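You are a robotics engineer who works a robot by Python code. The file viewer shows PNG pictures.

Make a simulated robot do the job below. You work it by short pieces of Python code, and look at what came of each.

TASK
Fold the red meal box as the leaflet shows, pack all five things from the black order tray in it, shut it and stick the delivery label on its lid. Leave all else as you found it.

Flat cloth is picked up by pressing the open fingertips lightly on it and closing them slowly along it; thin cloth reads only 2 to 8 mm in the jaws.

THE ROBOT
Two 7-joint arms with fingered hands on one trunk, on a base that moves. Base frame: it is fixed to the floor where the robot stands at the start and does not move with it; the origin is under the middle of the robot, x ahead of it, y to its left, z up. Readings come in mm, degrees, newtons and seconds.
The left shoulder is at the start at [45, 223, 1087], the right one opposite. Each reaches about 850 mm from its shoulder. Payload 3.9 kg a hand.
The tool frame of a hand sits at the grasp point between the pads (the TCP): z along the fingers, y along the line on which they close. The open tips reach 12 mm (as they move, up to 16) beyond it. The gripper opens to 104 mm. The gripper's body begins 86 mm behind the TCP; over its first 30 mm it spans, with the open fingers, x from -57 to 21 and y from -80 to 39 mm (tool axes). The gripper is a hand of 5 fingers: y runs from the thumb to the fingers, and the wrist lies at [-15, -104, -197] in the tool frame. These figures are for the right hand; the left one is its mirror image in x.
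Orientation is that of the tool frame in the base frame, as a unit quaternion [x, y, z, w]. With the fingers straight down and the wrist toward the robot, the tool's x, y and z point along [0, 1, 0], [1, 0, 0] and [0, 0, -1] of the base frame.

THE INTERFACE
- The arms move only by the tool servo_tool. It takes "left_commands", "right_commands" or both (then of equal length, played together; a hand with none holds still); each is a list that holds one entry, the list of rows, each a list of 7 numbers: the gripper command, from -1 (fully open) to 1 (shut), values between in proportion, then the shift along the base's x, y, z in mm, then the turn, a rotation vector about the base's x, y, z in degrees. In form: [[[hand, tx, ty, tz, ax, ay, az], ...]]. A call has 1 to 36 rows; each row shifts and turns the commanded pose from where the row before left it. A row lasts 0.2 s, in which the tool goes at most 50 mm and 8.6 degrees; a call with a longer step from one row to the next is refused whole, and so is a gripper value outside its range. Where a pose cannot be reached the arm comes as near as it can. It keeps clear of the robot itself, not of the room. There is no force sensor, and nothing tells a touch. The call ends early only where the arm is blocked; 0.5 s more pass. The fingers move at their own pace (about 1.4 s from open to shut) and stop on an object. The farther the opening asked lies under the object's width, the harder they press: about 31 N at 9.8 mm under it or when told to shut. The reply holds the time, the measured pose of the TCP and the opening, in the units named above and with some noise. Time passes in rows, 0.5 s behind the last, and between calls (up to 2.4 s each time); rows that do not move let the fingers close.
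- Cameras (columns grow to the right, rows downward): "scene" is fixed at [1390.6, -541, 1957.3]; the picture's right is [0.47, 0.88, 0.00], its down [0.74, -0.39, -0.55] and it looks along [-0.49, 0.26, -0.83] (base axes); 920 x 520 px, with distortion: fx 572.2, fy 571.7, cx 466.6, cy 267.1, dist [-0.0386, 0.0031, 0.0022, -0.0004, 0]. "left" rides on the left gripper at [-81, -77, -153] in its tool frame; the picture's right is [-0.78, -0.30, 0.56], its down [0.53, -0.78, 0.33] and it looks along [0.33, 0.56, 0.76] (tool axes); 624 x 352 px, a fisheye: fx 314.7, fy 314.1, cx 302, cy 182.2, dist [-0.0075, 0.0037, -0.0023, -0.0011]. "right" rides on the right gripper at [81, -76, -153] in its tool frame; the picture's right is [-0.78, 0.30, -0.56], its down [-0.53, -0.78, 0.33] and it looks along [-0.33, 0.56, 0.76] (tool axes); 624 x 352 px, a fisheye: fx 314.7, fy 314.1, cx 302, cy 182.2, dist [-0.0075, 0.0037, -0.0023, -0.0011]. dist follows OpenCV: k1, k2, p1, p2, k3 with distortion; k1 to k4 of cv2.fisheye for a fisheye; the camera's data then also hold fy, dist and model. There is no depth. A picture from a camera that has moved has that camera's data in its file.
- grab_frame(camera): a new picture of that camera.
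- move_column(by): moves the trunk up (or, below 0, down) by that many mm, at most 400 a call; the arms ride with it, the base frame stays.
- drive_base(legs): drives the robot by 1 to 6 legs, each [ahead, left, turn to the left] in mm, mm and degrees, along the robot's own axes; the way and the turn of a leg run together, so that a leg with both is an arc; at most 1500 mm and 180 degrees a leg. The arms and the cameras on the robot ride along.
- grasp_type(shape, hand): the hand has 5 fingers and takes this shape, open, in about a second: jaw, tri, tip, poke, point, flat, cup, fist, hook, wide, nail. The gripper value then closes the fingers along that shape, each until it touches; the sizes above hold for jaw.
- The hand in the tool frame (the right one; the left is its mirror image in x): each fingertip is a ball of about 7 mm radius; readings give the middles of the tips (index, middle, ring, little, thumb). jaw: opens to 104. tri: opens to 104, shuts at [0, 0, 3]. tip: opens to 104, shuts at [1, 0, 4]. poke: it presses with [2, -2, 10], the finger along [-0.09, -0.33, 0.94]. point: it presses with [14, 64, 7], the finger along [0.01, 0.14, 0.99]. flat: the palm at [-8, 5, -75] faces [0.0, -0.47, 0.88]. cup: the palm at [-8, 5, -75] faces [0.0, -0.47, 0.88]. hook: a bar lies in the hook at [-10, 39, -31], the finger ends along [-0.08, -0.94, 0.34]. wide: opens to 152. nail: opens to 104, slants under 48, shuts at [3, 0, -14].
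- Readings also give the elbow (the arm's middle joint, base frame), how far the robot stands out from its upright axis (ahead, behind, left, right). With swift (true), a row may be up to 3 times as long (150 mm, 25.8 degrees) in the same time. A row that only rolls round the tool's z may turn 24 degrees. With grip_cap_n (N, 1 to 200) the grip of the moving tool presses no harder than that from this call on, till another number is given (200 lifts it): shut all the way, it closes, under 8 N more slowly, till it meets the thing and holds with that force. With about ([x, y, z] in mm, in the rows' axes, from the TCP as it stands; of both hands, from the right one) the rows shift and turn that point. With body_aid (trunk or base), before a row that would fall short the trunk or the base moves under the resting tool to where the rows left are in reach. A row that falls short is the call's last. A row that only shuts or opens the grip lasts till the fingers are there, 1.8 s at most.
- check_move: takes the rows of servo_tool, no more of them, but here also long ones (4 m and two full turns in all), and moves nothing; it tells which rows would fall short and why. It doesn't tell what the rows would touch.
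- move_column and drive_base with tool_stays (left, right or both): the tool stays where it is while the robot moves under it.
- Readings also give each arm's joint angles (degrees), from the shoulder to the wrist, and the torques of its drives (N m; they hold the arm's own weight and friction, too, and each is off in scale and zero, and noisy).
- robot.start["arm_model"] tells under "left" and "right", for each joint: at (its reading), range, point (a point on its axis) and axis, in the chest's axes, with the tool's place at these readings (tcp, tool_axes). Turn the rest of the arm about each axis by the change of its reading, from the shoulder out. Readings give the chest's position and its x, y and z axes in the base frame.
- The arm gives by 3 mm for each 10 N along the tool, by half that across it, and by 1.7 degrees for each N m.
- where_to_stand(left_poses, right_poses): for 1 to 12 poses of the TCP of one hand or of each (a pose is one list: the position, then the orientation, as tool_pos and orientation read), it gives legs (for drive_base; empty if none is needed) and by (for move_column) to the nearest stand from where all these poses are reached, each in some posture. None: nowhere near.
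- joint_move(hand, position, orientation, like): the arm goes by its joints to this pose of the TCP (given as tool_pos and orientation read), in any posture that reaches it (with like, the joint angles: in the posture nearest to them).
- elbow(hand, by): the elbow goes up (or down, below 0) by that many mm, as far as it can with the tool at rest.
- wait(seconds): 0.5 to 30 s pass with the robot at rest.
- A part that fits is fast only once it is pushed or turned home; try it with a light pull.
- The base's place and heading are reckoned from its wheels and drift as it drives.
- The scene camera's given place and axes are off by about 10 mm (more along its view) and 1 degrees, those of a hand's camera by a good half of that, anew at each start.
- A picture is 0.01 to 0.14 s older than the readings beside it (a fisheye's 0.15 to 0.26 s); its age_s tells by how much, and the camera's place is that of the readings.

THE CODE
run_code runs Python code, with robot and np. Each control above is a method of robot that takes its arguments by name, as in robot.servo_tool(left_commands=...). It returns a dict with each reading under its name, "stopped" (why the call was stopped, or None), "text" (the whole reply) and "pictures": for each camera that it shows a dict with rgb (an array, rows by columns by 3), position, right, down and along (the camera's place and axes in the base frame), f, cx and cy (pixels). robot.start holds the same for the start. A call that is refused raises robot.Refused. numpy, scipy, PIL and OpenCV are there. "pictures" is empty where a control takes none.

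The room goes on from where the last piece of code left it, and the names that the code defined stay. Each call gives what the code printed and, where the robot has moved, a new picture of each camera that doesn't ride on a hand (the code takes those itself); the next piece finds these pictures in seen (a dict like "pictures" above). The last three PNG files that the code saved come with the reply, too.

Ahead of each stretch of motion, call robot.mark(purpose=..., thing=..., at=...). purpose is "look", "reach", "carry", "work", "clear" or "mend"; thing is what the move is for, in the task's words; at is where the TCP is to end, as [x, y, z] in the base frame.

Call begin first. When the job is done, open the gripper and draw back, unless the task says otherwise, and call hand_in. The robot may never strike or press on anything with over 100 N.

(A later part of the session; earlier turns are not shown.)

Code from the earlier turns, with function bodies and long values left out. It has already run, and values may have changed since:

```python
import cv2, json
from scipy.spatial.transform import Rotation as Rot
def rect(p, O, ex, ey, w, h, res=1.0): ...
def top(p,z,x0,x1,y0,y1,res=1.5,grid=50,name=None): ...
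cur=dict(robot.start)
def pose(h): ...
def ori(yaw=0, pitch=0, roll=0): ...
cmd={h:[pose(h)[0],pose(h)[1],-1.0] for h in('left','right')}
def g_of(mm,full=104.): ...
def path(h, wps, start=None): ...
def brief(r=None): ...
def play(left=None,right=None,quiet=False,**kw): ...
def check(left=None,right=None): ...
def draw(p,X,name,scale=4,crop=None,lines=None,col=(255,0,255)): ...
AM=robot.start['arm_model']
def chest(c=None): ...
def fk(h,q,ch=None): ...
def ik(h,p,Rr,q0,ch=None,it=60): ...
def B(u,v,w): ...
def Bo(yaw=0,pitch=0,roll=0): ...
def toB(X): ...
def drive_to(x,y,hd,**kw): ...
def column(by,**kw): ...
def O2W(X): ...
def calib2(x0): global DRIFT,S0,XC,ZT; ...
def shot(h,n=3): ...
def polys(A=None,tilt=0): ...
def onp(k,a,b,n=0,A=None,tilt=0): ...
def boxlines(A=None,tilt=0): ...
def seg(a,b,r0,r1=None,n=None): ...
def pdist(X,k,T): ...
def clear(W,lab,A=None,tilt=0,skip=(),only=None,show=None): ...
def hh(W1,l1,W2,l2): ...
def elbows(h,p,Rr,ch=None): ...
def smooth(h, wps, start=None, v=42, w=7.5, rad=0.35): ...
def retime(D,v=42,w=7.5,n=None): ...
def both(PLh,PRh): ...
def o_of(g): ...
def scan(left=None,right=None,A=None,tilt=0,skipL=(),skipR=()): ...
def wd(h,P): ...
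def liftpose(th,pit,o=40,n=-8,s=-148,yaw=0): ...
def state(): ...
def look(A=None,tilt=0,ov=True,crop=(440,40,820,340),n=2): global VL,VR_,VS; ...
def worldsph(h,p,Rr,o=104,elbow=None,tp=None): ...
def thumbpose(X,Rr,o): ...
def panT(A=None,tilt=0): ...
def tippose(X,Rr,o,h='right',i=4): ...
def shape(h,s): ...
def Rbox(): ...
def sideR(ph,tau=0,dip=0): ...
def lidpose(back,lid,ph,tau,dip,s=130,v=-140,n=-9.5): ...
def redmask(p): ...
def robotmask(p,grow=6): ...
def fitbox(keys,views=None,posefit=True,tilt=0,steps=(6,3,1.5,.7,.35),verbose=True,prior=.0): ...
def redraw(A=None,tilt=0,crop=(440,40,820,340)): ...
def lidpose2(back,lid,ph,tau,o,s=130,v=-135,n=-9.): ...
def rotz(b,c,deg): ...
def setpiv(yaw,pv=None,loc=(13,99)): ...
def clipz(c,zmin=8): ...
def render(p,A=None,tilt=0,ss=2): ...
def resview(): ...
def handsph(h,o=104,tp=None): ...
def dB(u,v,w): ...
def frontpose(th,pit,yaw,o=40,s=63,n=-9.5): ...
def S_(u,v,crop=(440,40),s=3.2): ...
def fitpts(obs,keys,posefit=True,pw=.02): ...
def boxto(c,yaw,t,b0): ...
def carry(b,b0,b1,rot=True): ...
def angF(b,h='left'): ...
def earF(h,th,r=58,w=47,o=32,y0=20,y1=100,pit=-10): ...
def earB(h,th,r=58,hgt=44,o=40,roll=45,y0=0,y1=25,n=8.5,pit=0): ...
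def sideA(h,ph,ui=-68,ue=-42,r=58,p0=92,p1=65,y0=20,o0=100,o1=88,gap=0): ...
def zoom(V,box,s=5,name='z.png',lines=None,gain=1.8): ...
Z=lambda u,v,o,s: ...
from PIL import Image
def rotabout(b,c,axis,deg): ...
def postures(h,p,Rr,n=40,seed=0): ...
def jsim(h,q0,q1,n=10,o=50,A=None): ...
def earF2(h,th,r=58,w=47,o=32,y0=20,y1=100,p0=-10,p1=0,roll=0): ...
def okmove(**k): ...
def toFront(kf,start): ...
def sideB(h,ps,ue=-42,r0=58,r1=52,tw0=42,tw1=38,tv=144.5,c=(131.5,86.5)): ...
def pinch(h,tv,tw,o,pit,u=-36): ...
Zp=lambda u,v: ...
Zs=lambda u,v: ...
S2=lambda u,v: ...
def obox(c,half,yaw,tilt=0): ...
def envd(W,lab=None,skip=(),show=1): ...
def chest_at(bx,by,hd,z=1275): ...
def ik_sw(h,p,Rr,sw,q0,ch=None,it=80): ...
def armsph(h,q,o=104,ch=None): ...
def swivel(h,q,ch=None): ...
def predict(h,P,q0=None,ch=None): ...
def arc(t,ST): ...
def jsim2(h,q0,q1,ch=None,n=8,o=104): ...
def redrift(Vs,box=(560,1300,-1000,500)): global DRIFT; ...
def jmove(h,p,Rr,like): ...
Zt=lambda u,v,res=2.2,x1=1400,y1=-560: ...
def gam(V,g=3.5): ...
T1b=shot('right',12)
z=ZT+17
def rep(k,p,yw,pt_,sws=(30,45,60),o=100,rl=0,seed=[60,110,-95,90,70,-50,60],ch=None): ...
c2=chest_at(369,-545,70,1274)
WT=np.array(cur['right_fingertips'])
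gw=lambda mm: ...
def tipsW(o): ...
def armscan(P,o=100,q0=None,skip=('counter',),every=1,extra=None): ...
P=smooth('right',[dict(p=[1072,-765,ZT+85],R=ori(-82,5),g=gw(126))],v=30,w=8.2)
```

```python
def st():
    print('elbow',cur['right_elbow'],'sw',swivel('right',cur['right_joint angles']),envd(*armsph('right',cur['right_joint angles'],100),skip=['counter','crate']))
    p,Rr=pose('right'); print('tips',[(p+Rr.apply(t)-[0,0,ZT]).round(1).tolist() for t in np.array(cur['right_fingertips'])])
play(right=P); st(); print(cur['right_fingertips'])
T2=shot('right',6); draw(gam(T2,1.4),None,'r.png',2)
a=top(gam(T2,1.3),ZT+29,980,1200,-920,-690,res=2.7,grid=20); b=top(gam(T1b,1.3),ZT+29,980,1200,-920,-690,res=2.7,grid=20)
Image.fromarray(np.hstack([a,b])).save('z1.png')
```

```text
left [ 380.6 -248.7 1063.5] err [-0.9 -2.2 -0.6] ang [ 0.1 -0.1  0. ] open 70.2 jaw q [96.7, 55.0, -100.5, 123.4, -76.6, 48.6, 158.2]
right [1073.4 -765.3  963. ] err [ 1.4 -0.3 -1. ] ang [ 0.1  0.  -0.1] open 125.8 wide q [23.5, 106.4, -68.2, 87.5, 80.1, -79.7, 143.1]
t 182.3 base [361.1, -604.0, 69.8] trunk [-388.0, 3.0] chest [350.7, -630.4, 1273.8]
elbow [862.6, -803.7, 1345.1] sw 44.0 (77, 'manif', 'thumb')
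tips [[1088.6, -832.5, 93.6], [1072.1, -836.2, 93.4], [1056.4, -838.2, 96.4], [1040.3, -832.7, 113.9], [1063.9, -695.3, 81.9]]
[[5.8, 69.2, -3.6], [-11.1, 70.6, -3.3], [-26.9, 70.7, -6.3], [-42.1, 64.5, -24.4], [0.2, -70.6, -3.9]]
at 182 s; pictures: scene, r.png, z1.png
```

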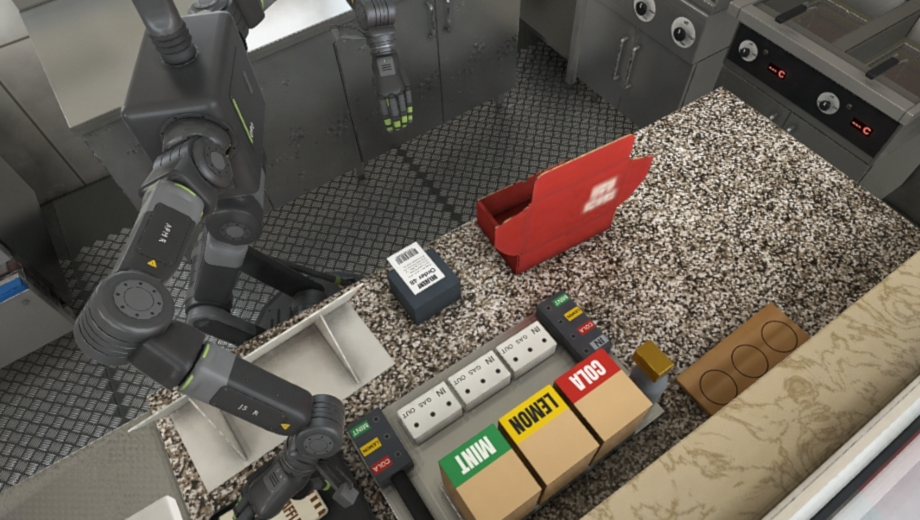

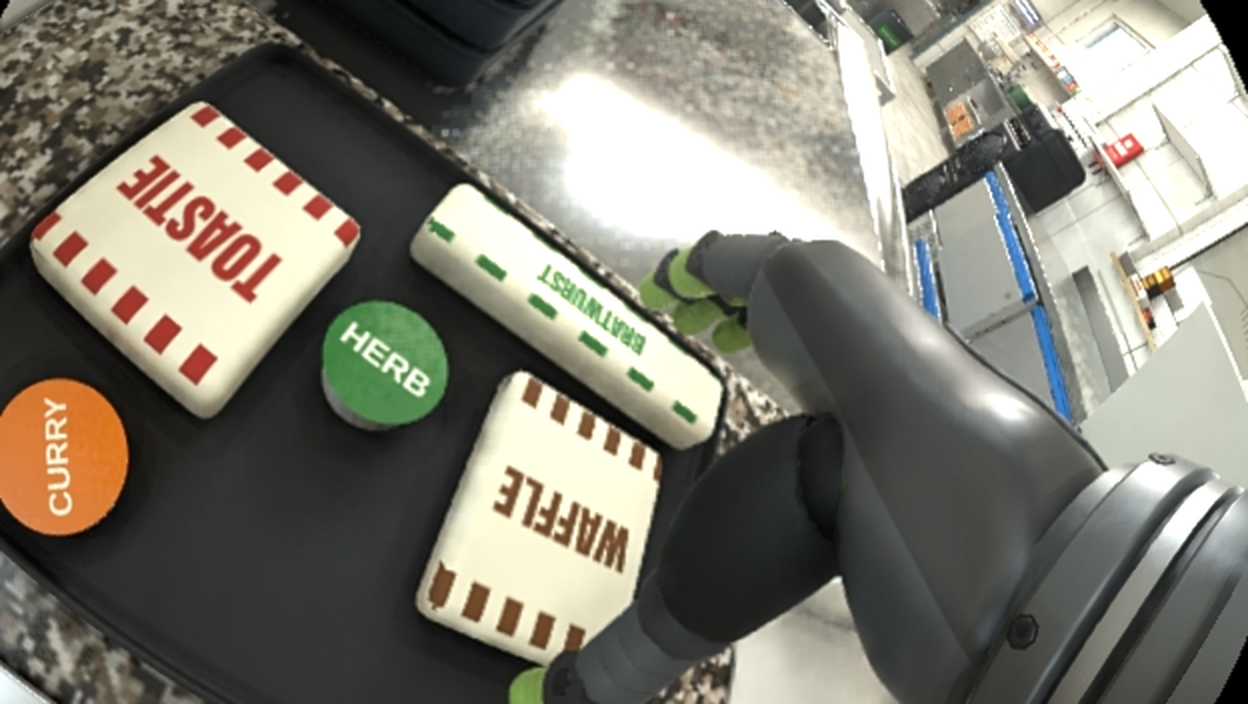

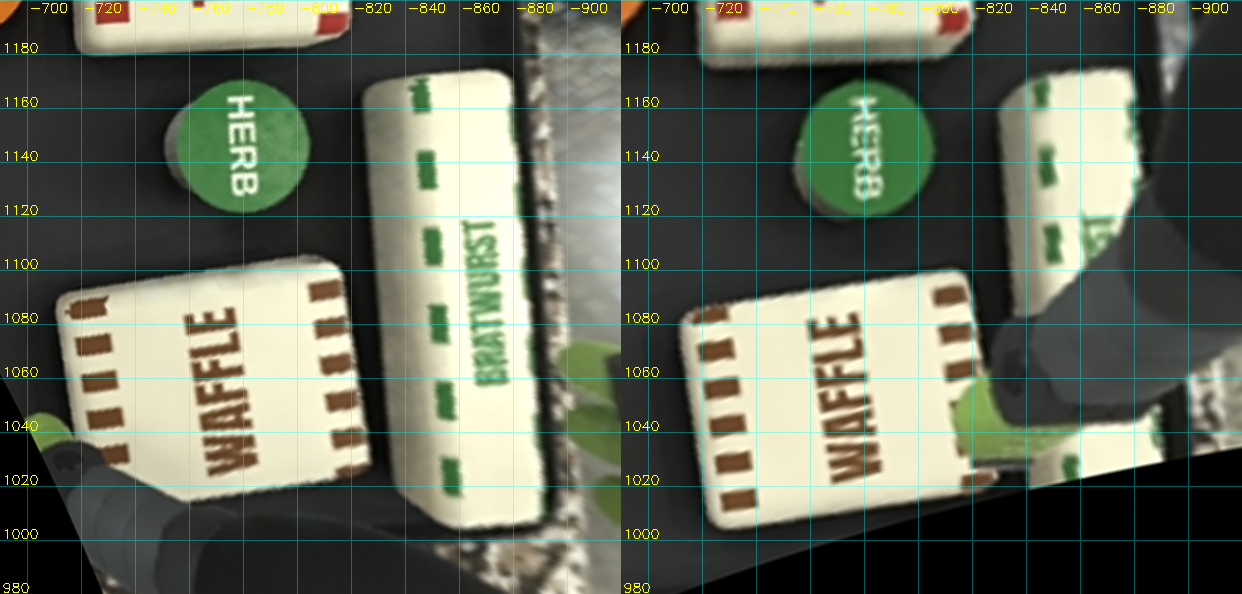

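```python
def tipposeW(X,Rr,o,i=1): return np.array(X,float)-Rr.apply(tipsW(o)[i])
Rw=ori(-81.5,1.5)
pg=tipposeW([1071,-835.0,0],Rw,118); pg[2]=ZT+16.5; print(pg)
P=path('right',[dict(p=pg+[0,0,21]-[1.0,-.3,-.8],R=Rw,g=gw(118),v=20)])
play(right=P); st()
T3=shot('right',6); zoom(T3,(200,90,460,350),4,'z1.png',gain=1.5)
a=top(gam(T3,1.3),ZT+25.5,990,1130,-900,-700,res=5,grid=10)
p,Rr=pose('right')
for t in np.array(cur['right_fingertips']):
    X=p+Rr.apply(t); cv2.circle(a,(int((-700-X[1])*5),int((1130-X[0])*5)),35,(255,0,255),1)
Image.fromarray(a).save('z2.png')
```

```text
[1072.2 -768.6  895.5]
left [ 381.1 -248.6 1064.7] err [-0.4 -2.1  0.6] ang [ 0.1 -0.1  0. ] open 70.2 jaw q [96.7, 55.0, -100.5, 123.4, -76.6, 48.6, 158.2]
right [1070.6 -768.4  916. ] err [-0.6 -0.1 -1.3] ang [-0.   0.1  0.1] open 119.0 wide q [22.5, 102.8, -73.0, 84.5, 81.1, -71.0, 143.5]
t 183.8 base [361.1, -604.0, 69.8] trunk [-388.0, 3.0] chest [350.7, -630.4, 1273.8]
elbow [871.4, -795.1, 1329.2] sw 48.0 (66, 'leaflet', 'fore')
tips [[1086.6, -830.6, 39.9], [1069.3, -834.9, 39.5], [1054.0, -838.5, 42.3], [1038.2, -834.0, 61.1], [1060.5, -704.5, 37.2]]
at 184 s; pictures: scene, z1.png, z2.png
```

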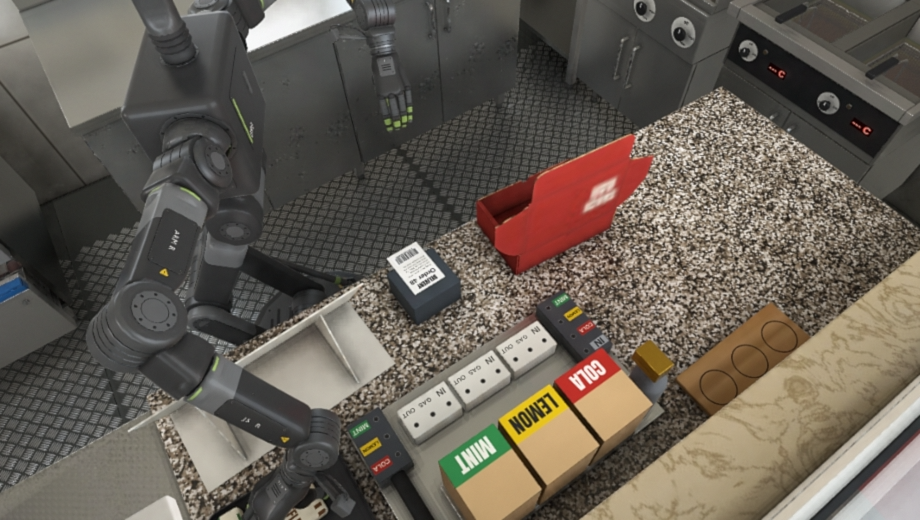

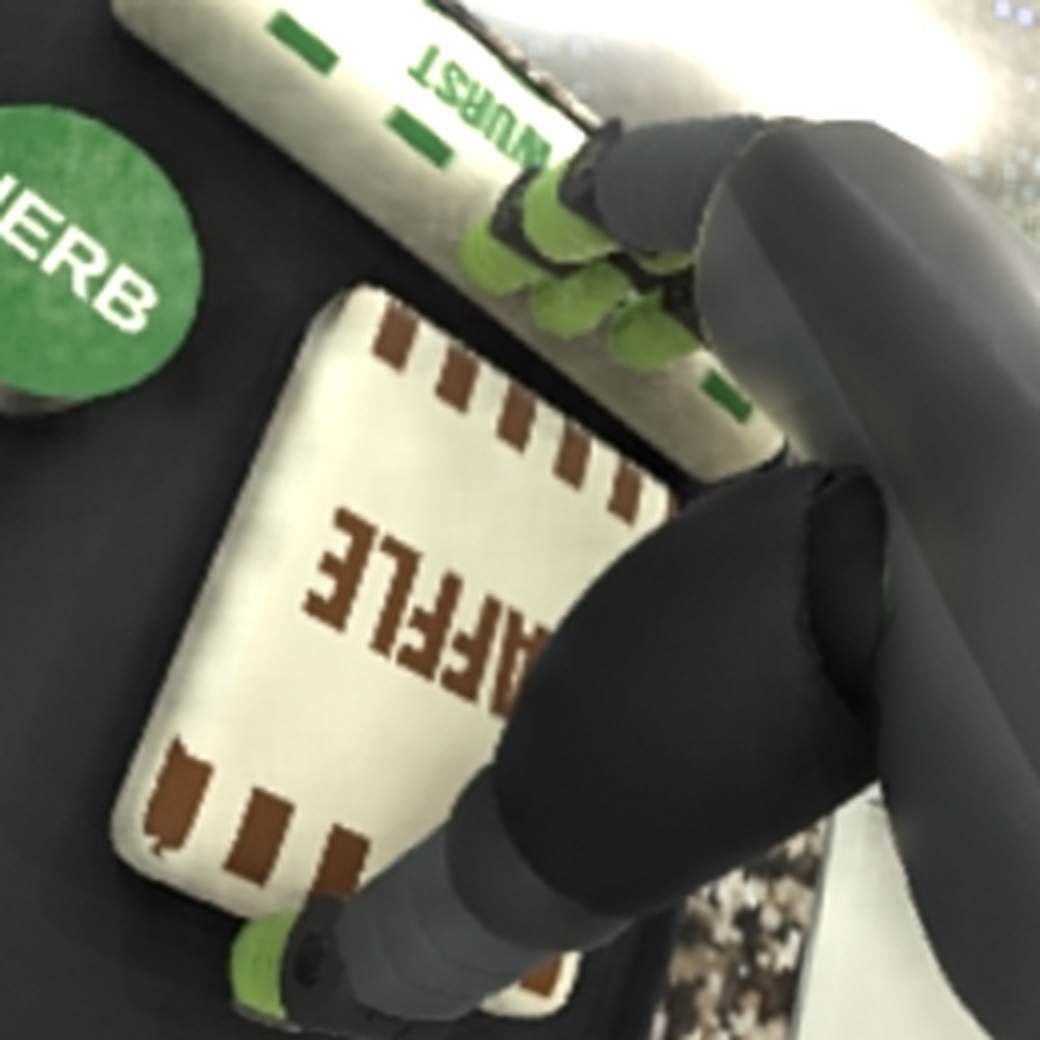

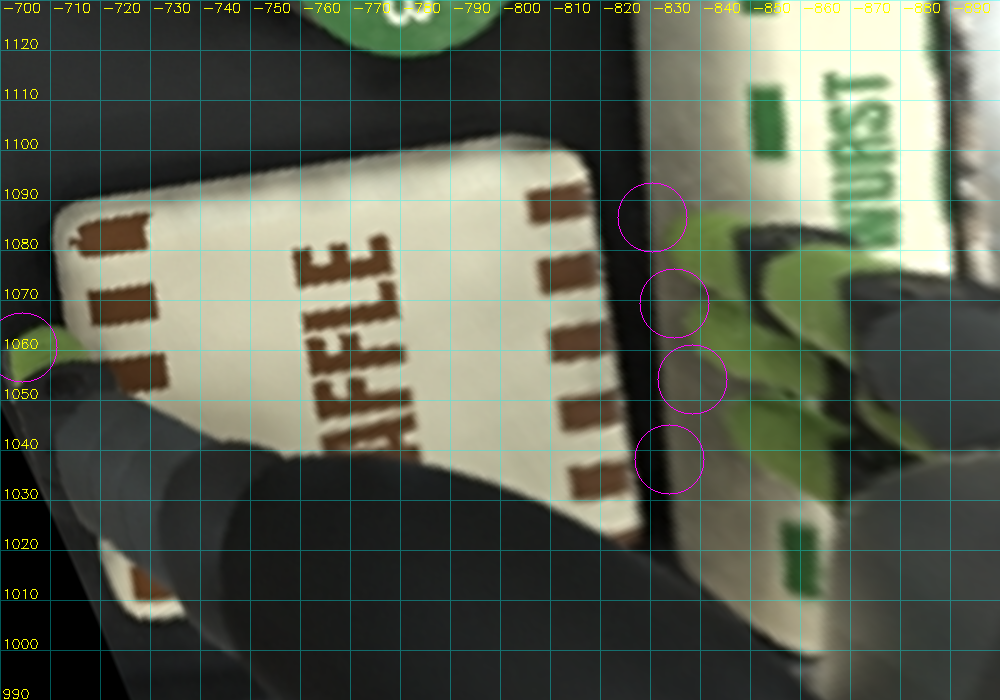

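```python
p0=cmd['right'][0]+[0,0,-20.5]
r=play(right=path('right',[dict(p=p0,n=2)]),quiet=True)
e=pose('right')[0]-p0; print('err',e)
if abs(e[2])<3.5:
    play(right=[[p0,Rw,1.0]],grip_cap_n=14); st()
    GP=pose('right'); print(cur['right_fingertips'])
    robot.mark(purpose='carry',thing='waffle',at=B(-4,-52,17).round().tolist())
    play(right=path('right',[dict(p=p0+[0,2,20],n=1),dict(p=p0+[-2,12,60],n=1)]))
T4=shot('right',3); draw(gam(T4,1.4),None,'r.png',2)
```

```text
err [-0.8  1.9 -1.4]
left [ 381.2 -248.6 1064.7] err [-0.3 -2.1  0.6] ang [ 0.1 -0.1  0. ] open 70.2 jaw q [96.8, 54.9, -100.5, 123.4, -76.7, 48.6, 158.3]
right [1072.2 -766.1  896.8] err [1.  2.2 0. ] ang [ 0. -0. -0.] open 99.0 wide q [21.9, 100.1, -73.5, 82.5, 80.2, -70.0, 144.4]
t 186.1 base [361.1, -604.0, 69.8] trunk [-388.0, 3.0] chest [350.2, -630.0, 1273.8]
elbow [876.2, -790.4, 1310.8] sw 49.0 (58, 'leaflet', 'fore')
tips [[1087.3, -827.1, 18.2], [1070.6, -828.3, 16.8], [1053.9, -831.2, 21.0], [1037.6, -825.0, 36.4], [1063.8, -706.1, 15.8]]
[[5.9, 62.5, 1.3], [-10.8, 61.2, 2.6], [-27.7, 61.7, -1.5], [-42.9, 53.6, -17.2], [0.5, -60.6, 0.5]]
left [ 381.9 -248.8 1064. ] err [ 0.4 -2.3 -0.1] ang [0.1 0.1 0. ] open 70.2 jaw q [96.7, 54.9, -100.5, 123.4, -76.7, 48.6, 158.3]
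right [1070.3 -755.   957. ] err [1.1 1.3 0.2] ang [ 0.1  0.2 -0. ] open 105.7 wide q [23.7, 106.9, -68.9, 88.2, 82.1, -76.3, 142.4]
t 187.2 base [361.0, -604.0, 69.8] trunk [-388.0, 3.0] chest [351.0, -630.4, 1273.8]
at 187 s; pictures: scene, r.png
```

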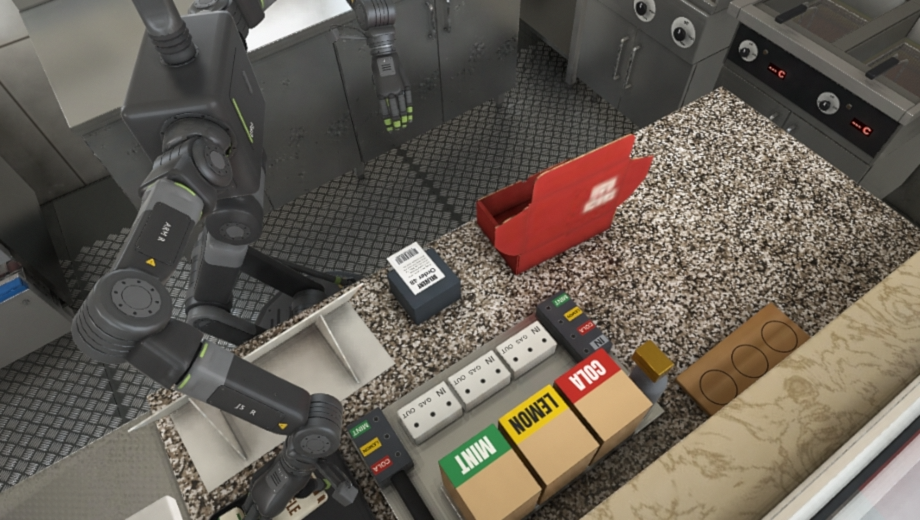

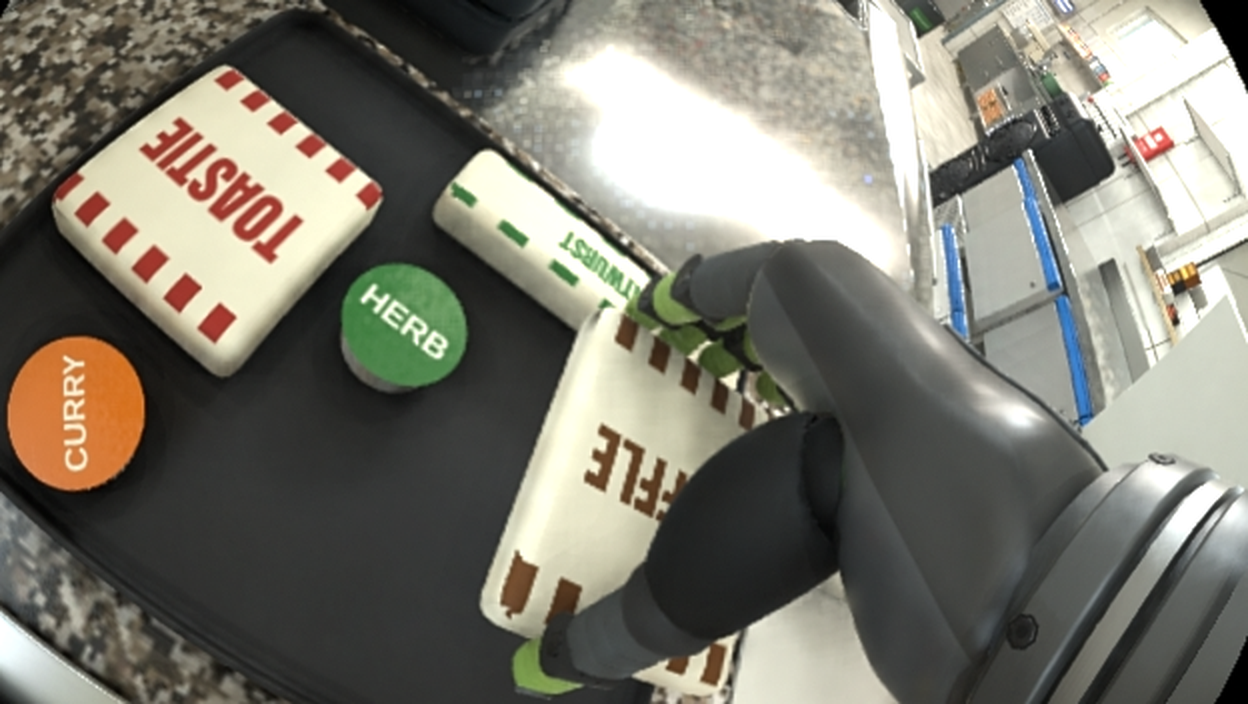

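```python
def inhand(V,ztool,name='z1.png',ext=(-75,75,-75,75),res=5):
    p,Rr=pose('right'); O=p+Rr.apply([ext[1],ext[3],ztool]); im=rect(V,O,Rr.apply([-1,0,0]),Rr.apply([0,-1,0]),ext[1]-ext[0],ext[3]-ext[2],res).copy()
    for x in range(-100,101,10):
        c=int((ext[1]-x)*res); cv2.line(im,(c,0),(c,im.shape[0]),(0,255,255) if x%50==0 else (0,140,140),1); cv2.putText(im,str(x),(c+2,12),0,.4,(255,255,0),1)
        r=int((ext[3]-x)*res); cv2.line(im,(0,r),(im.shape[1],r),(0,255,255) if x%50==0 else (0,140,140),1); cv2.putText(im,str(x),(2,r-2),0,.4,(255,255,0),1)
    Image.fromarray(im).save(name)
inhand(gam(T4,1.3),-7.6)
def itemsph(x0,x1,y0,y1,z): return np.array([[x,y,z,12] for x in np.linspace(x0+10,x1-10,4) for y in np.linspace(y0+10,y1-10,4)])
IW=itemsph(-60,23,-54,54,4)
hv=B(-6,-52,128)
wps=[dict(p=[1050,-690,1060],R=ori(-76,1.5),r=50),dict(p=[985,-430,1095],R=ori(-45,1.5),r=110),dict(p=[715,-285,1060],R=ori(-8,1.5),r=110),dict(p=hv-[8,59,0],R=Bo(0,1.5))]
P=smooth('right',wps,v=48,w=8)
qs=armscan(P,extra=IW); print(okmove(right=P))
```

```text
0 [1062, -732, 995] [25, 110, -63, 93, 82, -83, 142] sw 39.0 d 463 (58, 'manif', 'tip4') (433.8, 'wrist', 'dustR')
1 [1055, -706, 1033] [26, 111, -57, 96, 82, -89, 141] sw 34.0 d 450 (74, 'manif', 'item') (416.0, 'wrist', 'dustR')
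2 [1045, -669, 1059] [26, 110, -49, 99, 80, -96, 141] sw 28.0 d 438 (92, 'manif', 'item') (388.4, 'wrist', 'dustR')
3 [1034, -625, 1069] [24, 105, -40, 101, 77, -103, 140] sw 20.0 d 430 (102, 'manif', 'item') (351.1, 'wrist', 'dustR')
4 [1023, -581, 1075] [22, 97, -29, 102, 70, -112, 138] sw 9.0 d 427 (101, 'leaflet', 'elbow') (314.2, 'wrist', 'dustR')
5 [1012, -536, 1081] [37, 85, -33, 102, 60, -115, 133] sw -6.0 d 428 (47, 'leaflet', 'elbow') (280.3, 'wrist', 'dustR')
6 [997, -492, 1086] [61, 80, -55, 102, 58, -115, 132] sw -8.0 d 429 (45, 'leaflet', 'elbow') (237.4, 'thumb', 'dustR')
7 [974, -452, 1088] [80, 75, -76, 103, 61, -115, 133] sw -5.0 d 426 (60, 'leaflet', 'elbow') (195.4, 'thumb', 'dustR')
8 [943, -417, 1088] [94, 71, -93, 104, 66, -115, 137] sw 0.0 d 418 (80, 'leaflet', 'item') (160.8, 'thumb', 'dustR')
9 [907, -389, 1085] [101, 65, -103, 107, 70, -115, 140] sw 5.0 d 406 (72, 'leaflet', 'palm') (134.3, 'thumb', 'dustR')
10 [867, -366, 1080] [103, 60, -106, 110, 73, -115, 144] sw 8.0 d 393 (67, 'leaflet', 'f3') (109.9, 'cam', 'tuck')
11 [826, -345, 1074] [102, 54, -106, 112, 74, -115, 147] sw 9.0 d 385 (75, 'leaflet', 'f3') (101.1, 'item', 'dustR')
12 [786, -322, 1069] [101, 48, -105, 113, 75, -114, 149] sw 10.0 d 383 (101, 'disp', 'item') (95.8, 'item', 'dustR')
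13 [751, -293, 1061] [99, 41, -105, 110, 74, -113, 148] sw 11.0 d 393 (93, 'disp', 'item') (74.3, 'item', 'dustR')
14 [725, -256, 1050] [98, 34, -105, 105, 72, -110, 145] sw 12.0 d 417 (83, 'disp', 'item') (52.6, 'item', 'dustR')
15 [713, -214, 1037] [96, 28, -106, 96, 70, -107, 139] sw 13.0 d 453 (77, 'disp', 'item') (39.1, 'f0', 'dustR')
16 [712, -170, 1023] [94, 22, -107, 85, 67, -102, 133] sw 14.0 d 493 (91, 'disp', 'item') (38.1, 'item', 'sideR')
17 [711, -126, 1008] [92, 16, -107, 72, 65, -97, 125] sw 15.0 d 533 (122, 'disp', 'item') (24.0, 'item', 'sideR')
(False, 'right hand would fall short: row 15, 16, 17, 18 (row 15: joint 1, 2 at its end (1 is at the shoulder); short b')
at 187 s; pictures: scene, z1.png
```

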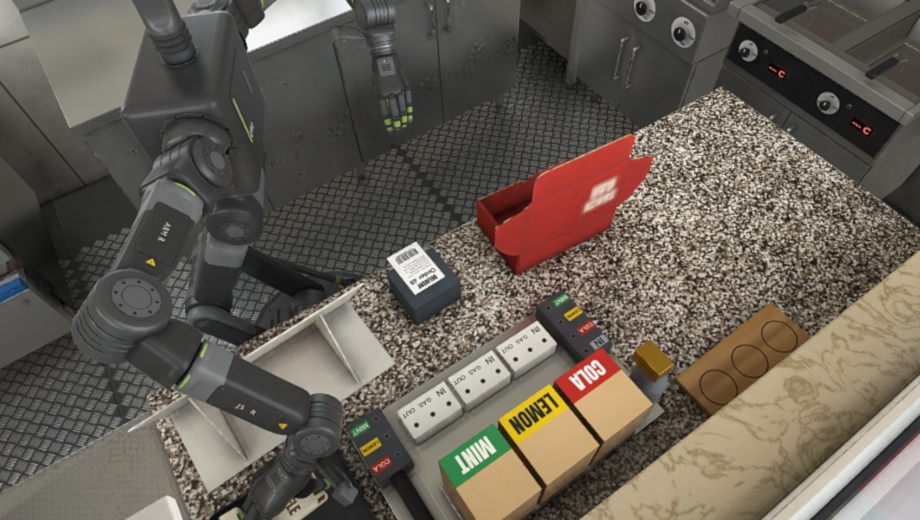

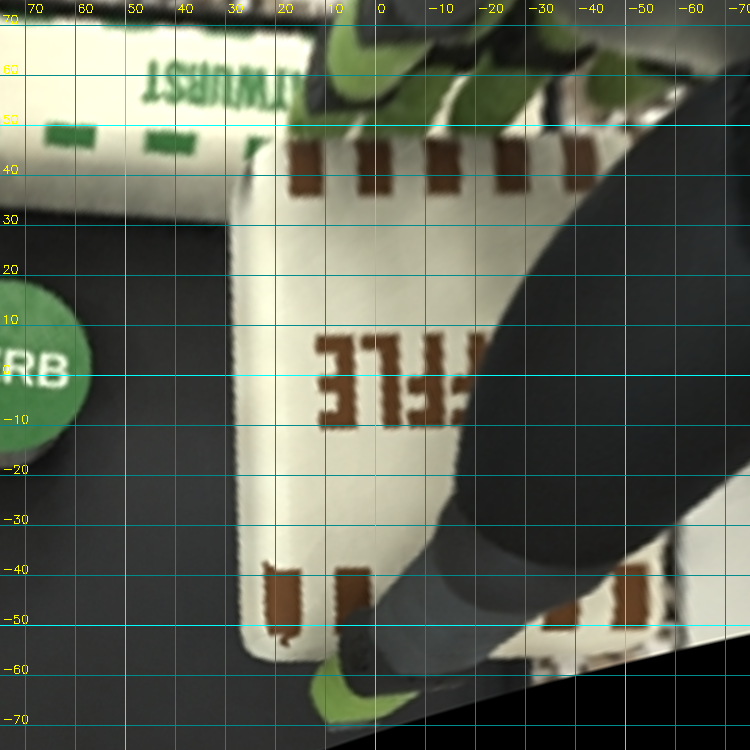

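```python
def summ(P,qs=None,o=104,extra=None,ch=None):
    qs=qs or predict('right',P); rg=np.array(AM['right']['range']); m=(1e9,);mb=(1e9,);mj=(1e9,);tl=0
    for i,q in enumerate(qs):
        x,M,pts,_=fk('right',q,ch); W,lab=armsph('right',q,o,ch)
        if extra is not None: E=np.c_[extra[:,:3]@M.T+x,extra[:,3]]; W=np.r_[W,E]; lab=np.r_[lab,['item']*len(E)]
        m=min(m,envd(W,lab,skip=['counter','crate'])+(i,)); mb=min(mb,clear(W,lab,only=['lid','dustR','tuck','front','sideR'])+(i,))
        d=np.minimum(q-rg[:,0],rg[:,1]-q); mj=min(mj,(round(d.min()),int(d.argmin())+1,i)); tl=max(tl,np.degrees(np.arccos(np.clip(-M[2,2],-1,1))))
    return m,mb,'joint',mj,'tilt',round(tl)
for nm,wps in {
 'a':[dict(p=[1075,-730,1070],R=ori(-50,1.5),r=40),dict(p=[1010,-450,1120],R=ori(0,1.5),r=110),dict(p=[715,-285,1070],R=ori(25,1.5),r=110),dict(p=hv-[8,59,0],R=Bo(0,1.5))],
 'b':[dict(p=[1075,-760,1100],R=ori(-40,10),r=40),dict(p=[1030,-480,1150],R=ori(5,20),r=110),dict(p=[715,-270,1080],R=ori(25,15),r=110),dict(p=hv-[8,59,0],R=Bo(0,1.5))],
 'c':[dict(p=[1075,-780,1110],R=ori(-70,15),r=40),dict(p=[1030,-480,1150],R=ori(-25,25),r=110),dict(p=[715,-270,1080],R=ori(10,15),r=110),dict(p=hv-[8,59,0],R=Bo(0,1.5))]}.items():
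    P=smooth('right',wps,v=48,w=8.2); qs=predict('right',P); print(nm,len(P),summ(P,qs,extra=IW),okmove(right=P))
    print('   ',[(int(q[0]),int(q[1])) for q in qs])
jl=lambda a,b,n=14:[np.array(a)*(1-t)+np.array(b)*t for t in np.linspace(0,1,n)]
q0=np.array(cur['right_joint angles'])
qB=ik_sw('right',np.array([700,-290,1075.]),ori(10,1.5),20,[95,30,-110,100,70,-100,135])[0]; print('B',qB.round())
for pA,yw,sw in [([1070,-760,1110],-65,15),([1070,-760,1110],-65,25),([1080,-700,1130],-55,12)]:
    qA=ik_sw('right',np.array(pA,float),ori(yw,1.5),sw,[80,110,-100,95,70,-90,130])[0]; print('A',qA.round(),summ(None,jl(q0,qA),extra=IW),summ(None,jl(qA,qB),extra=IW))
```

```text
a 20 ((56, 'leaflet', 'item', 12), (-9.5, 'item', 'dustR', 19), 'joint', (0, 1, 17), 'tilt', 13) (True, 'every row is in reach')
    [(24, 111), (25, 116), (26, 120), (27, 123), (26, 123), (25, 121), (23, 117), (20, 113), (16, 107), (5, 99), (-15, 104), (-25, 112), (-32, 120), (-38, 127), (-44, 135), (-49, 143), (-59, 147), (-66, 147), (-66, 147), (-66, 147)]
b 22 ((51, 'leaflet', 'thumb', 12), (-10.1, 'item', 'dustR', 20), 'joint', (0, 1, 18), 'tilt', 19) (True, 'every row is in reach')
    [(23, 111), (23, 116), (24, 121), (25, 126), (26, 130), (25, 132), (24, 131), (22, 129), (20, 126), (16, 123), (11, 119), (3, 114), (-9, 112), (-24, 116), (-34, 124), (-42, 132), (-47, 140), (-53, 147), (-66, 147), (-66, 147), (-66, 147), (-66, 147)]
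c 21 ((54, 'leaflet', 'item', 11), (-9.5, 'item', 'dustR', 20), 'joint', (0, 1, 17), 'tilt', 23) (False, 'right hand would fall short: row 18, 19, 20, 21 (row 18: joint 1, 2 at its end (1 is at the shoulder); short b')
    [(23, 111), (23, 116), (22, 121), (20, 122), (17, 119), (13, 116), (7, 112), (-2, 108), (-17, 109), (-27, 114), (-34, 119), (-39, 125), (-44, 130), (-48, 136), (-51, 141), (-55, 147), (-65, 147), (-66, 147), (-66, 147), (-66, 147), (-66, 147)]
B [ 110.   36. -114.  120.   74. -102.  140.]
A [ 61. 119. -71. 100.  68. -98. 117.] ((64, 'manif', 'tip4', 1), (453.0, 'wrist', 'dustR', 2), 'joint', (17, 6, 13), 'tilt', 1) ((34, 'manif', 'item', 5), (76.7, 'f0', 'dustR', 12), 'joint', (13, 6, 13), 'tilt', 15)
A [ 47. 122. -67. 100.  74. -91. 119.] ((65, 'manif', 'tip4', 1), (454.4, 'wrist', 'dustR', 1), 'joint', (24, 6, 13), 'tilt', 1) ((-1, 'manif', 'item', 6), (78.6, 'cam', 'dustR', 9), 'joint', (13, 6, 13), 'tilt', 20)
A [  56.  114.  -61.  100.   67. -100.  112.] ((56, 'manif', 'tip4', 2), (438.7, 'wrist', 'dustR', 6), 'joint', (15, 6, 13), 'tilt', 1) ((44, 'manif', 'item', 6), (76.0, 'item', 'dustR', 11), 'joint', (13, 6, 12), 'tilt', 15)
at 187 s; pictures: scene
```

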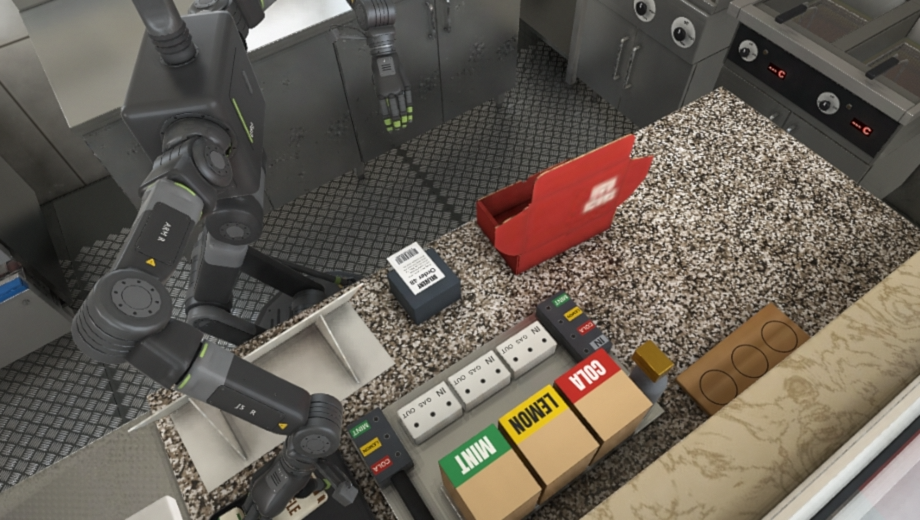

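```python
import inspect
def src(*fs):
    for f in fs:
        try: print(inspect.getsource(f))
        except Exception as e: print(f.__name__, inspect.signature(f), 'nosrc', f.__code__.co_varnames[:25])
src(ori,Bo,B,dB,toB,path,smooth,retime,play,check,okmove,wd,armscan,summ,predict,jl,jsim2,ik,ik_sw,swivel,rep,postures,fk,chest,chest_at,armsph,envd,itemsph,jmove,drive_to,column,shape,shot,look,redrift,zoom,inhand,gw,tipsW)
print(brief())
```

```text
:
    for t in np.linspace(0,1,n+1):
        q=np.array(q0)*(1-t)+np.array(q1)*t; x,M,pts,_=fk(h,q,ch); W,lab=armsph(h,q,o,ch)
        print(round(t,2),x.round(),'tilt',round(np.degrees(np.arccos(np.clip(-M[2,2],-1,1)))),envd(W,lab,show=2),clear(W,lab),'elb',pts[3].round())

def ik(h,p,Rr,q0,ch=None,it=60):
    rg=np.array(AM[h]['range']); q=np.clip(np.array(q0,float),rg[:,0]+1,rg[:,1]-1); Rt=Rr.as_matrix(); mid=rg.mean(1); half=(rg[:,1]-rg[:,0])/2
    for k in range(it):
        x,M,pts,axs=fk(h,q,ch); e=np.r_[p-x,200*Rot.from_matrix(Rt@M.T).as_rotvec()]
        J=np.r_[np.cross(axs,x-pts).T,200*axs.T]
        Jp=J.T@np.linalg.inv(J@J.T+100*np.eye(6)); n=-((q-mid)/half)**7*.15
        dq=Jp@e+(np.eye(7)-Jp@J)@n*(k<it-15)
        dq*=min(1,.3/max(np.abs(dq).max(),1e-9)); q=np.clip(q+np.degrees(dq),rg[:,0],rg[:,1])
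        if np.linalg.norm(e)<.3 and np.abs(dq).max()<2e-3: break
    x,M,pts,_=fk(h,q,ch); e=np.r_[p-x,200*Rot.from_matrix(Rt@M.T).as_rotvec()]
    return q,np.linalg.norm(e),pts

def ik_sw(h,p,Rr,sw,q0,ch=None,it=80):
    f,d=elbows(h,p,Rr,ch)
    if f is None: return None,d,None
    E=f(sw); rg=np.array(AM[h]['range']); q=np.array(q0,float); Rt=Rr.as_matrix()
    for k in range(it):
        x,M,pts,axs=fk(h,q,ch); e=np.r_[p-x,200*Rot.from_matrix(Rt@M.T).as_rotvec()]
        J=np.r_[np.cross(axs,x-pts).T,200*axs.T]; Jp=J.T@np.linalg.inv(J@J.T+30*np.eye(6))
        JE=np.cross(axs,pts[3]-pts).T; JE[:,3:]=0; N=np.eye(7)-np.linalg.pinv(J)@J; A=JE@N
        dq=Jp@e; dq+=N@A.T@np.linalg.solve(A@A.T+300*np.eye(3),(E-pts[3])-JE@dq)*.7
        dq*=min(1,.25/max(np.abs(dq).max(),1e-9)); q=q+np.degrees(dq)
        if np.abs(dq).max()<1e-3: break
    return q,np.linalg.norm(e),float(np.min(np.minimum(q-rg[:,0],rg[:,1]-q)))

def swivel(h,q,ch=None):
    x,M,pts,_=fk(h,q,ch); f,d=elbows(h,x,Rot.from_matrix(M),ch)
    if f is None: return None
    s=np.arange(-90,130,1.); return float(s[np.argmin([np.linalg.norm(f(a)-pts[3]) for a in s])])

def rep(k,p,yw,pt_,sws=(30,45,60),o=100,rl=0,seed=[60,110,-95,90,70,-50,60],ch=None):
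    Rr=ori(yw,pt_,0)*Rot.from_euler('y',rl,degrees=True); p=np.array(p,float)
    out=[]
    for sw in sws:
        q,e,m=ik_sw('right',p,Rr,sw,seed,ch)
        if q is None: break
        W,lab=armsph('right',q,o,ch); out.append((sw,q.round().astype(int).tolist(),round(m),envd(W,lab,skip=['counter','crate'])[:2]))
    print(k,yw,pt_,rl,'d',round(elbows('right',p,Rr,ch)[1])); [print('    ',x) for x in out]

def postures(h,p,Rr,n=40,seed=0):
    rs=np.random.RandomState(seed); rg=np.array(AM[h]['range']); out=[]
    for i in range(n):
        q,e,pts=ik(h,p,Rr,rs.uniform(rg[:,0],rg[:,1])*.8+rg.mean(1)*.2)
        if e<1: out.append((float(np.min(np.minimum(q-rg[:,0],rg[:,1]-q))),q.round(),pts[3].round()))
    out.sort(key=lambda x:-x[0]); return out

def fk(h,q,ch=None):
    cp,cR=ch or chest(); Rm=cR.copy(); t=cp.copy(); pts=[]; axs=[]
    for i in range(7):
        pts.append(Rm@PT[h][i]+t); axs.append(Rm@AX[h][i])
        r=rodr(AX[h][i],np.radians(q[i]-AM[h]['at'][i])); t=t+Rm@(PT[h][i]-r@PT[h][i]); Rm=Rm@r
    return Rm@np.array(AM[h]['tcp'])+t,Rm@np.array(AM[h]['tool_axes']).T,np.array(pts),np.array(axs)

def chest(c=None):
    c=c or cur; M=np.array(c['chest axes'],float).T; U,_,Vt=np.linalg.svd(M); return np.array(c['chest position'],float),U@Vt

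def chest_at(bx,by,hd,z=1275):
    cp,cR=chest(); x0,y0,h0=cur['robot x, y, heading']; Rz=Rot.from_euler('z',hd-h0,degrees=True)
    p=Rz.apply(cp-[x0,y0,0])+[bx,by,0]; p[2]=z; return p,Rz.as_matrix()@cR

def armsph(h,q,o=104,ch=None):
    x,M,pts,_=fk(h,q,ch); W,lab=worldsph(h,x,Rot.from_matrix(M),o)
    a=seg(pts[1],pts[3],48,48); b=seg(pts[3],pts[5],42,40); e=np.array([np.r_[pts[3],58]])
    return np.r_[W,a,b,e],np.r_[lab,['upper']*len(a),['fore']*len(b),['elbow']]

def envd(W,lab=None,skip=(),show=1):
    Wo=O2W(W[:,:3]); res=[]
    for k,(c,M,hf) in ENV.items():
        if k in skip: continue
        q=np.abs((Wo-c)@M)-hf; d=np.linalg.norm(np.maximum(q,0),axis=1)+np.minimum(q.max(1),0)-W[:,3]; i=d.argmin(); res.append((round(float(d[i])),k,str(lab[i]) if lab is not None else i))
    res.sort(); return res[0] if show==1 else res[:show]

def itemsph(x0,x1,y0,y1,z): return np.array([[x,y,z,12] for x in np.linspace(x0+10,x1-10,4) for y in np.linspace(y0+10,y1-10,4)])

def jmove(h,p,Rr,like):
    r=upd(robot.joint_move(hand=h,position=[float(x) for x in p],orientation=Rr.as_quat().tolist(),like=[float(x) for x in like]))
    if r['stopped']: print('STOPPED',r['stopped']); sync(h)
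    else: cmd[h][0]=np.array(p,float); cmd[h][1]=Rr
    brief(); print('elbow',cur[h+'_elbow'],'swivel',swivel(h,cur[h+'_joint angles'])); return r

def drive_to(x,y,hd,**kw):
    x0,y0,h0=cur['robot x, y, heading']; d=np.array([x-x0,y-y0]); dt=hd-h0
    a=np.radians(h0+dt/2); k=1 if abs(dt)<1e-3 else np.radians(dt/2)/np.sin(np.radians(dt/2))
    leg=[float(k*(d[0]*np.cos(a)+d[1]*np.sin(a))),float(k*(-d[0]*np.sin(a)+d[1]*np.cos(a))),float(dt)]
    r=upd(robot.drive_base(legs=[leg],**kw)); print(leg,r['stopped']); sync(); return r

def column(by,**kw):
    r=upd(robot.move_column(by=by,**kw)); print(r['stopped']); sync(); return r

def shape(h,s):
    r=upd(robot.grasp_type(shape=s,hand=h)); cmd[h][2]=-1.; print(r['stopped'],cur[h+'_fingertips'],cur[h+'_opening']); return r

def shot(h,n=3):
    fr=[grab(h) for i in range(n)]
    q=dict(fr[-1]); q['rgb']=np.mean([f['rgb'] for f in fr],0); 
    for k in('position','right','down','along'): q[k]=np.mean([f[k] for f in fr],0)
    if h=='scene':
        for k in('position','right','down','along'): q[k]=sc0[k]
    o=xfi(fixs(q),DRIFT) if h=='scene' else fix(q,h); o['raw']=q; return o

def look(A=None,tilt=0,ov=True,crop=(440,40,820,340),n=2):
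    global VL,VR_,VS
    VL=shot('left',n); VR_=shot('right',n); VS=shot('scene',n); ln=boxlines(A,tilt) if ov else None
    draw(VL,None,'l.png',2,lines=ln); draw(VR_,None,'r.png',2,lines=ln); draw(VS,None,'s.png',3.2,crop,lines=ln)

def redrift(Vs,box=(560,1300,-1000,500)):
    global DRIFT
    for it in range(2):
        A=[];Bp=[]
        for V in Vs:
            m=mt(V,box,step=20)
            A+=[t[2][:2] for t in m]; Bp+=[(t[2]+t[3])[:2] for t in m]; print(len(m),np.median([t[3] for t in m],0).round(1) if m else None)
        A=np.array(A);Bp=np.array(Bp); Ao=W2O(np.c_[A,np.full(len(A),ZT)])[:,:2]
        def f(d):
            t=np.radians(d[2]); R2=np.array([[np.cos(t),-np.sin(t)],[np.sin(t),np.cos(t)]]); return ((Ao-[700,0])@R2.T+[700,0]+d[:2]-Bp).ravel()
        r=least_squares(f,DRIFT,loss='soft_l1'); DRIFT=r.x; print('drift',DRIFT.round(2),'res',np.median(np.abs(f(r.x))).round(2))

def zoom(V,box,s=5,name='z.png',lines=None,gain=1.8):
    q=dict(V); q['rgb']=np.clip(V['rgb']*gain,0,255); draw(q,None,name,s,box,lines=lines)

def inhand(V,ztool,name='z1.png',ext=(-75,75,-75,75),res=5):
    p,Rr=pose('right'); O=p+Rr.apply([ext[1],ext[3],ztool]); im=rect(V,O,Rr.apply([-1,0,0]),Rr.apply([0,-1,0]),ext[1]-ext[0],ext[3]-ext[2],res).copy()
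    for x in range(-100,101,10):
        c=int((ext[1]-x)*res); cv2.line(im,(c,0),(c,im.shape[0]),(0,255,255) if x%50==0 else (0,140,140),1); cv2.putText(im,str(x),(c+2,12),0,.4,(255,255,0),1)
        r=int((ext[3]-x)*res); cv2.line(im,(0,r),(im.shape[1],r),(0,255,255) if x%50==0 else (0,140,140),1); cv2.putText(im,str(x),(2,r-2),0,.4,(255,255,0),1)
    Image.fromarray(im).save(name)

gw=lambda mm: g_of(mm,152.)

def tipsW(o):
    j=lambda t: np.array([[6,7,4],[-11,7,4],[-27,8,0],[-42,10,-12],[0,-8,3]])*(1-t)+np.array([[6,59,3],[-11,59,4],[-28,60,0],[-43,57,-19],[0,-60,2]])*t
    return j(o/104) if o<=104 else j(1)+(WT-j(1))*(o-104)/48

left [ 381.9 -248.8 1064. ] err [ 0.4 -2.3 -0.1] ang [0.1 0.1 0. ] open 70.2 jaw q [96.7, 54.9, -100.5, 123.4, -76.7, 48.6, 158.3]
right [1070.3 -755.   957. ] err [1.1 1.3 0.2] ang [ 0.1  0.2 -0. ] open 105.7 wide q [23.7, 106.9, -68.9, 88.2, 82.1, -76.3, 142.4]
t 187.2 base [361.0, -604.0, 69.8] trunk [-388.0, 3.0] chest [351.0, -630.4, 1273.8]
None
at 187 s; pictures: none, as the robot has not moved
```

```python
import time
def pathcost(qs,extra,ch=None,o=104,A=None):
    m=(1e9,);tl=0;X=[]
    for i,q in enumerate(qs):
        x,M,pts,_=fk('right',q,ch); W,lab=armsph('right',q,o,ch); X.append(x)
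        if extra is not None: E=np.c_[extra[:,:3]@M.T+x,extra[:,3]]; W=np.r_[W,E]; lab=np.r_[lab,['item']*len(E)]
        m=min(m,envd(W,lab,skip=['counter','crate'])+(i,))
        T=panT(A,0)
        for k in('lid','dustR','tuck','front','sideR'):
            d=(pdist(W[:,:3],k,T)-W[:,3]); m=min(m,(round(float(d.min())),k,str(lab[d.argmin()]),i))
        tl=max(tl,np.degrees(np.arccos(np.clip(-M[2,2],-1,1))))
    return m,round(tl),np.array(X)
t0=time.time()
CH2=chest_at(369,-545,70,1274)
qnow=np.array(cur['right_joint angles'])
resA=[]
for pa,ya in [((1070,-745,1060),-75),((1075,-720,1100),-65),((1080,-700,1130),-55),((1080,-690,1160),-55),((1060,-660,1160),-45)]:
    P=smooth('right',[dict(p=np.array(pa,float),R=ori(ya,1.5))]); qs=predict('right',P); resA.append((pa,ya,qs[-1])); print(pa,ya,qs[-1].round(),pathcost(qs,IW)[:2])
for pb,yb in [((700,-290,1075),10),((700,-290,1120),5),((690,-260,1100),2),((690,-230,1120),2),((690,-200,1080),2)]:
    for sw in (10,25,40):
        qb,e,m=ik_sw('right',np.array(pb,float),ori(yb,1.5),sw,[110,36,-114,120,74,-102,140])
        print(pb,yb,sw,qb.round(),round(m),[pathcost(jl(a[2],qb,10),IW)[:2] for a in resA[1:4:2]])
print(time.time()-t0)
```

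```text
(1070, -745, 1060) -75 [ 27. 118. -61.  95.  84. -83. 133.] ((72, 'manif', 'tip4', 0), 1)
(1075, -720, 1100) -65 [ 27. 121. -56.  98.  82. -85. 125.] ((69, 'manif', 'tip4', 0), 1)
(1080, -700, 1130) -55 [ 28. 123. -52. 100.  80. -84. 116.] ((67, 'manif', 'tip4', 0), 1)
(1080, -690, 1160) -55 [ 28. 124. -47.  98.  82. -88. 114.] ((66, 'manif', 'tip4', 0), 1)
(1060, -660, 1160) -45 [ 29. 125. -45. 105.  80. -86. 112.] ((62, 'manif', 'tip4', 0), 1)
(700, -290, 1075) 10 10 [ 100.   39. -103.  120.   69. -110.  137.] 5 [((-29, 'manif', 'item', 4), 22), ((1, 'manif', 'item', 4), 22)]
(700, -290, 1075) 10 25 [ 115.   34. -120.  120.   76.  -97.  142.] 18 [((-35, 'manif', 'item', 3), 27), ((-13, 'manif', 'item', 4), 27)]
(700, -290, 1075) 10 40 [ 126.   27. -134.  120.   83.  -84.  144.] 13 [((-37, 'manif', 'f0', 3), 32), ((-15, 'manif', 'tip0', 3), 32)]
(700, -290, 1120) 5 10 [ 105.   38. -100.  118.   76. -115.  139.] 0 [((-14, 'manif', 'item', 4), 24), ((16, 'manif', 'item', 4), 24)]
(700, -290, 1120) 5 25 [ 120.   34. -117.  118.   84. -102.  141.] 13 [((-24, 'manif', 'item', 3), 29), ((4, 'manif', 'tip0', 4), 30)]
(700, -290, 1120) 5 40 [ 131.   27. -131.  118.   91.  -88.  142.] 16 [((-32, 'manif', 'f0', 3), 34), ((-3, 'manif', 'tip0', 3), 35)]
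(690, -260, 1100) 2 10 [ 101.   32. -100.  110.   74. -114.  141.] 1 [((-29, 'manif', 'item', 4), 24), ((1, 'manif', 'item', 4), 25)]
(690, -260, 1100) 2 25 [ 115.   29. -116.  110.   83. -102.  143.] 13 [((-35, 'manif', 'item', 3), 29), ((-12, 'manif', 'item', 4), 29)]
(690, -260, 1100) 2 40 [ 125.   22. -130.  110.   91.  -89.  144.] 17 [((-38, 'manif', 'f0', 3), 34), ((-15, 'manif', 'tip0', 3), 35)]
(690, -230, 1120) 2 10 [ 103.   29.  -99.  103.   74. -114.  135.] 1 [((-28, 'manif', 'item', 4), 25), ((1, 'manif', 'item', 4), 25)]
(690, -230, 1120) 2 25 [ 115.   26. -114.  103.   84. -102.  138.] 13 [((-36, 'manif', 'item', 3), 29), ((-11, 'manif', 'item', 4), 30)]
(690, -230, 1120) 2 40 [ 125.   20. -128.  103.   93.  -90.  138.] 19 [((-42, 'manif', 'item', 3), 34), ((-15, 'manif', 'tip0', 3), 35)]
(690, -200, 1080) 2 10 [  98.   26. -101.   96.   69. -110.  134.] 5 [((-45, 'manif', 'item', 4), 23), ((-21, 'manif', 'item', 5), 24)]
(690, -200, 1080) 2 25 [ 109.   22. -116.   96.   80.  -99.  137.] 16 [((-46, 'manif', 'item', 3), 28), ((-33, 'manif', 'item', 4), 29)]
(690, -200, 1080) 2 40 [ 118.   17. -129.   96.   90.  -88.  138.] 18 [((-43, 'manif', 'f0', 3), 33), ((-31, 'manif', 'item', 3), 34)]
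1.520864725112915
at 187 s; pictures: none, as the robot has not moved
```

```python
RG=np.array(AM['right']['range'])
HS104=handsph('right',104)
def fastcl(q,extra,ch,T,o=104):
    x,M,pts,_=fk('right',q,ch); S_=np.r_[HS104[0],extra] if extra is not None else HS104[0]
    W=np.r_[np.c_[S_[:,:3]@M.T+x,S_[:,3]],seg(pts[1],pts[3],48,48),seg(pts[3],pts[5],42,40),[np.r_[pts[3],58]]]
    d=envd(W,None,skip=['counter','crate'])[0]
    for k in('lid','dustR','tuck'): d=min(d,(pdist(W[:,:3],k,T)-W[:,3]).min())
    return d,np.degrees(np.arccos(np.clip(-M[2,2],-1,1))),x
def viacost(qs_list,extra,ch,T,n=8,cap=60,full=False):
    D=[];TL=[];X=[];sag=0
    for a,b in zip(qs_list[:-1],qs_list[1:]):
        r=[fastcl(q,extra,ch,T) for q in jl(a,b,n)]; D+=[x[0] for x in r[1:]]; TL+=[x[1] for x in r]; xx=np.array([x[2] for x in r]); X+=list(xx); sag=max(sag,min(xx[0,2],xx[-1,2])-xx[:,2].min())
    X=np.array(X); L=np.linalg.norm(np.diff(X,axis=0),axis=1).sum(); mg=min(np.minimum(q-RG[:,0],RG[:,1]-q).min() for q in qs_list[1:])
    c=np.mean(np.maximum(cap-np.array(D),0)**2)*.3+max(cap-min(D),0)+max(TL)*2+L*.08+max(0,12-mg)*4+max(0,sag-25)*2
    return (c,round(min(D)),round(max(TL),1),round(L),round(sag),round(mg),X.round()) if full else c
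from scipy.optimize import minimize
T0=panT(None,0); ch=chest()
t0=time.time()
qB,_,_=ik_sw('right',np.array([700,-270,1060.]),ori(5,1.5),20,[110,36,-114,120,74,-102,140]); print(qB.round())
x0=np.array([56,114,-61,100,67,-100,112.])
r=minimize(lambda m:viacost([qnow,m,qB],IW,ch,T0),x0,method='Powell',options=dict(maxfev=700,xtol=.05))
print(r.x.round(),viacost([qnow,r.x,qB],IW,ch,T0,full=True),time.time()-t0)
```

```text
[ 107.   33. -114.  114.   74. -102.  143.]
[  78.  116.  -82.  112.   53. -103.  107.] (np.float64(75.30229614153556), 59, np.float64(6.9), 755, 21, 12, array([[1069., -756.,  957.],
       [1068., -743.,  977.],
       [1066., -732.,  998.],
       [1065., -724., 1019.],
       [1062., -719., 1039.],
       [1059., -715., 1059.],
       [1056., -713., 1078.],
       [1051., -712., 1096.],
       [1051., -712., 1096.],
       [1029., -608., 1063.],
       [ 990., -513., 1045.],
       [ 938., -432., 1039.],
       [ 878., -367., 1041.],
       [ 815., -319., 1046.],
       [ 755., -288., 1053.],
       [ 700., -270., 1060.]])) 17.35327386856079
at 187 s; pictures: none, as the robot has not moved
```

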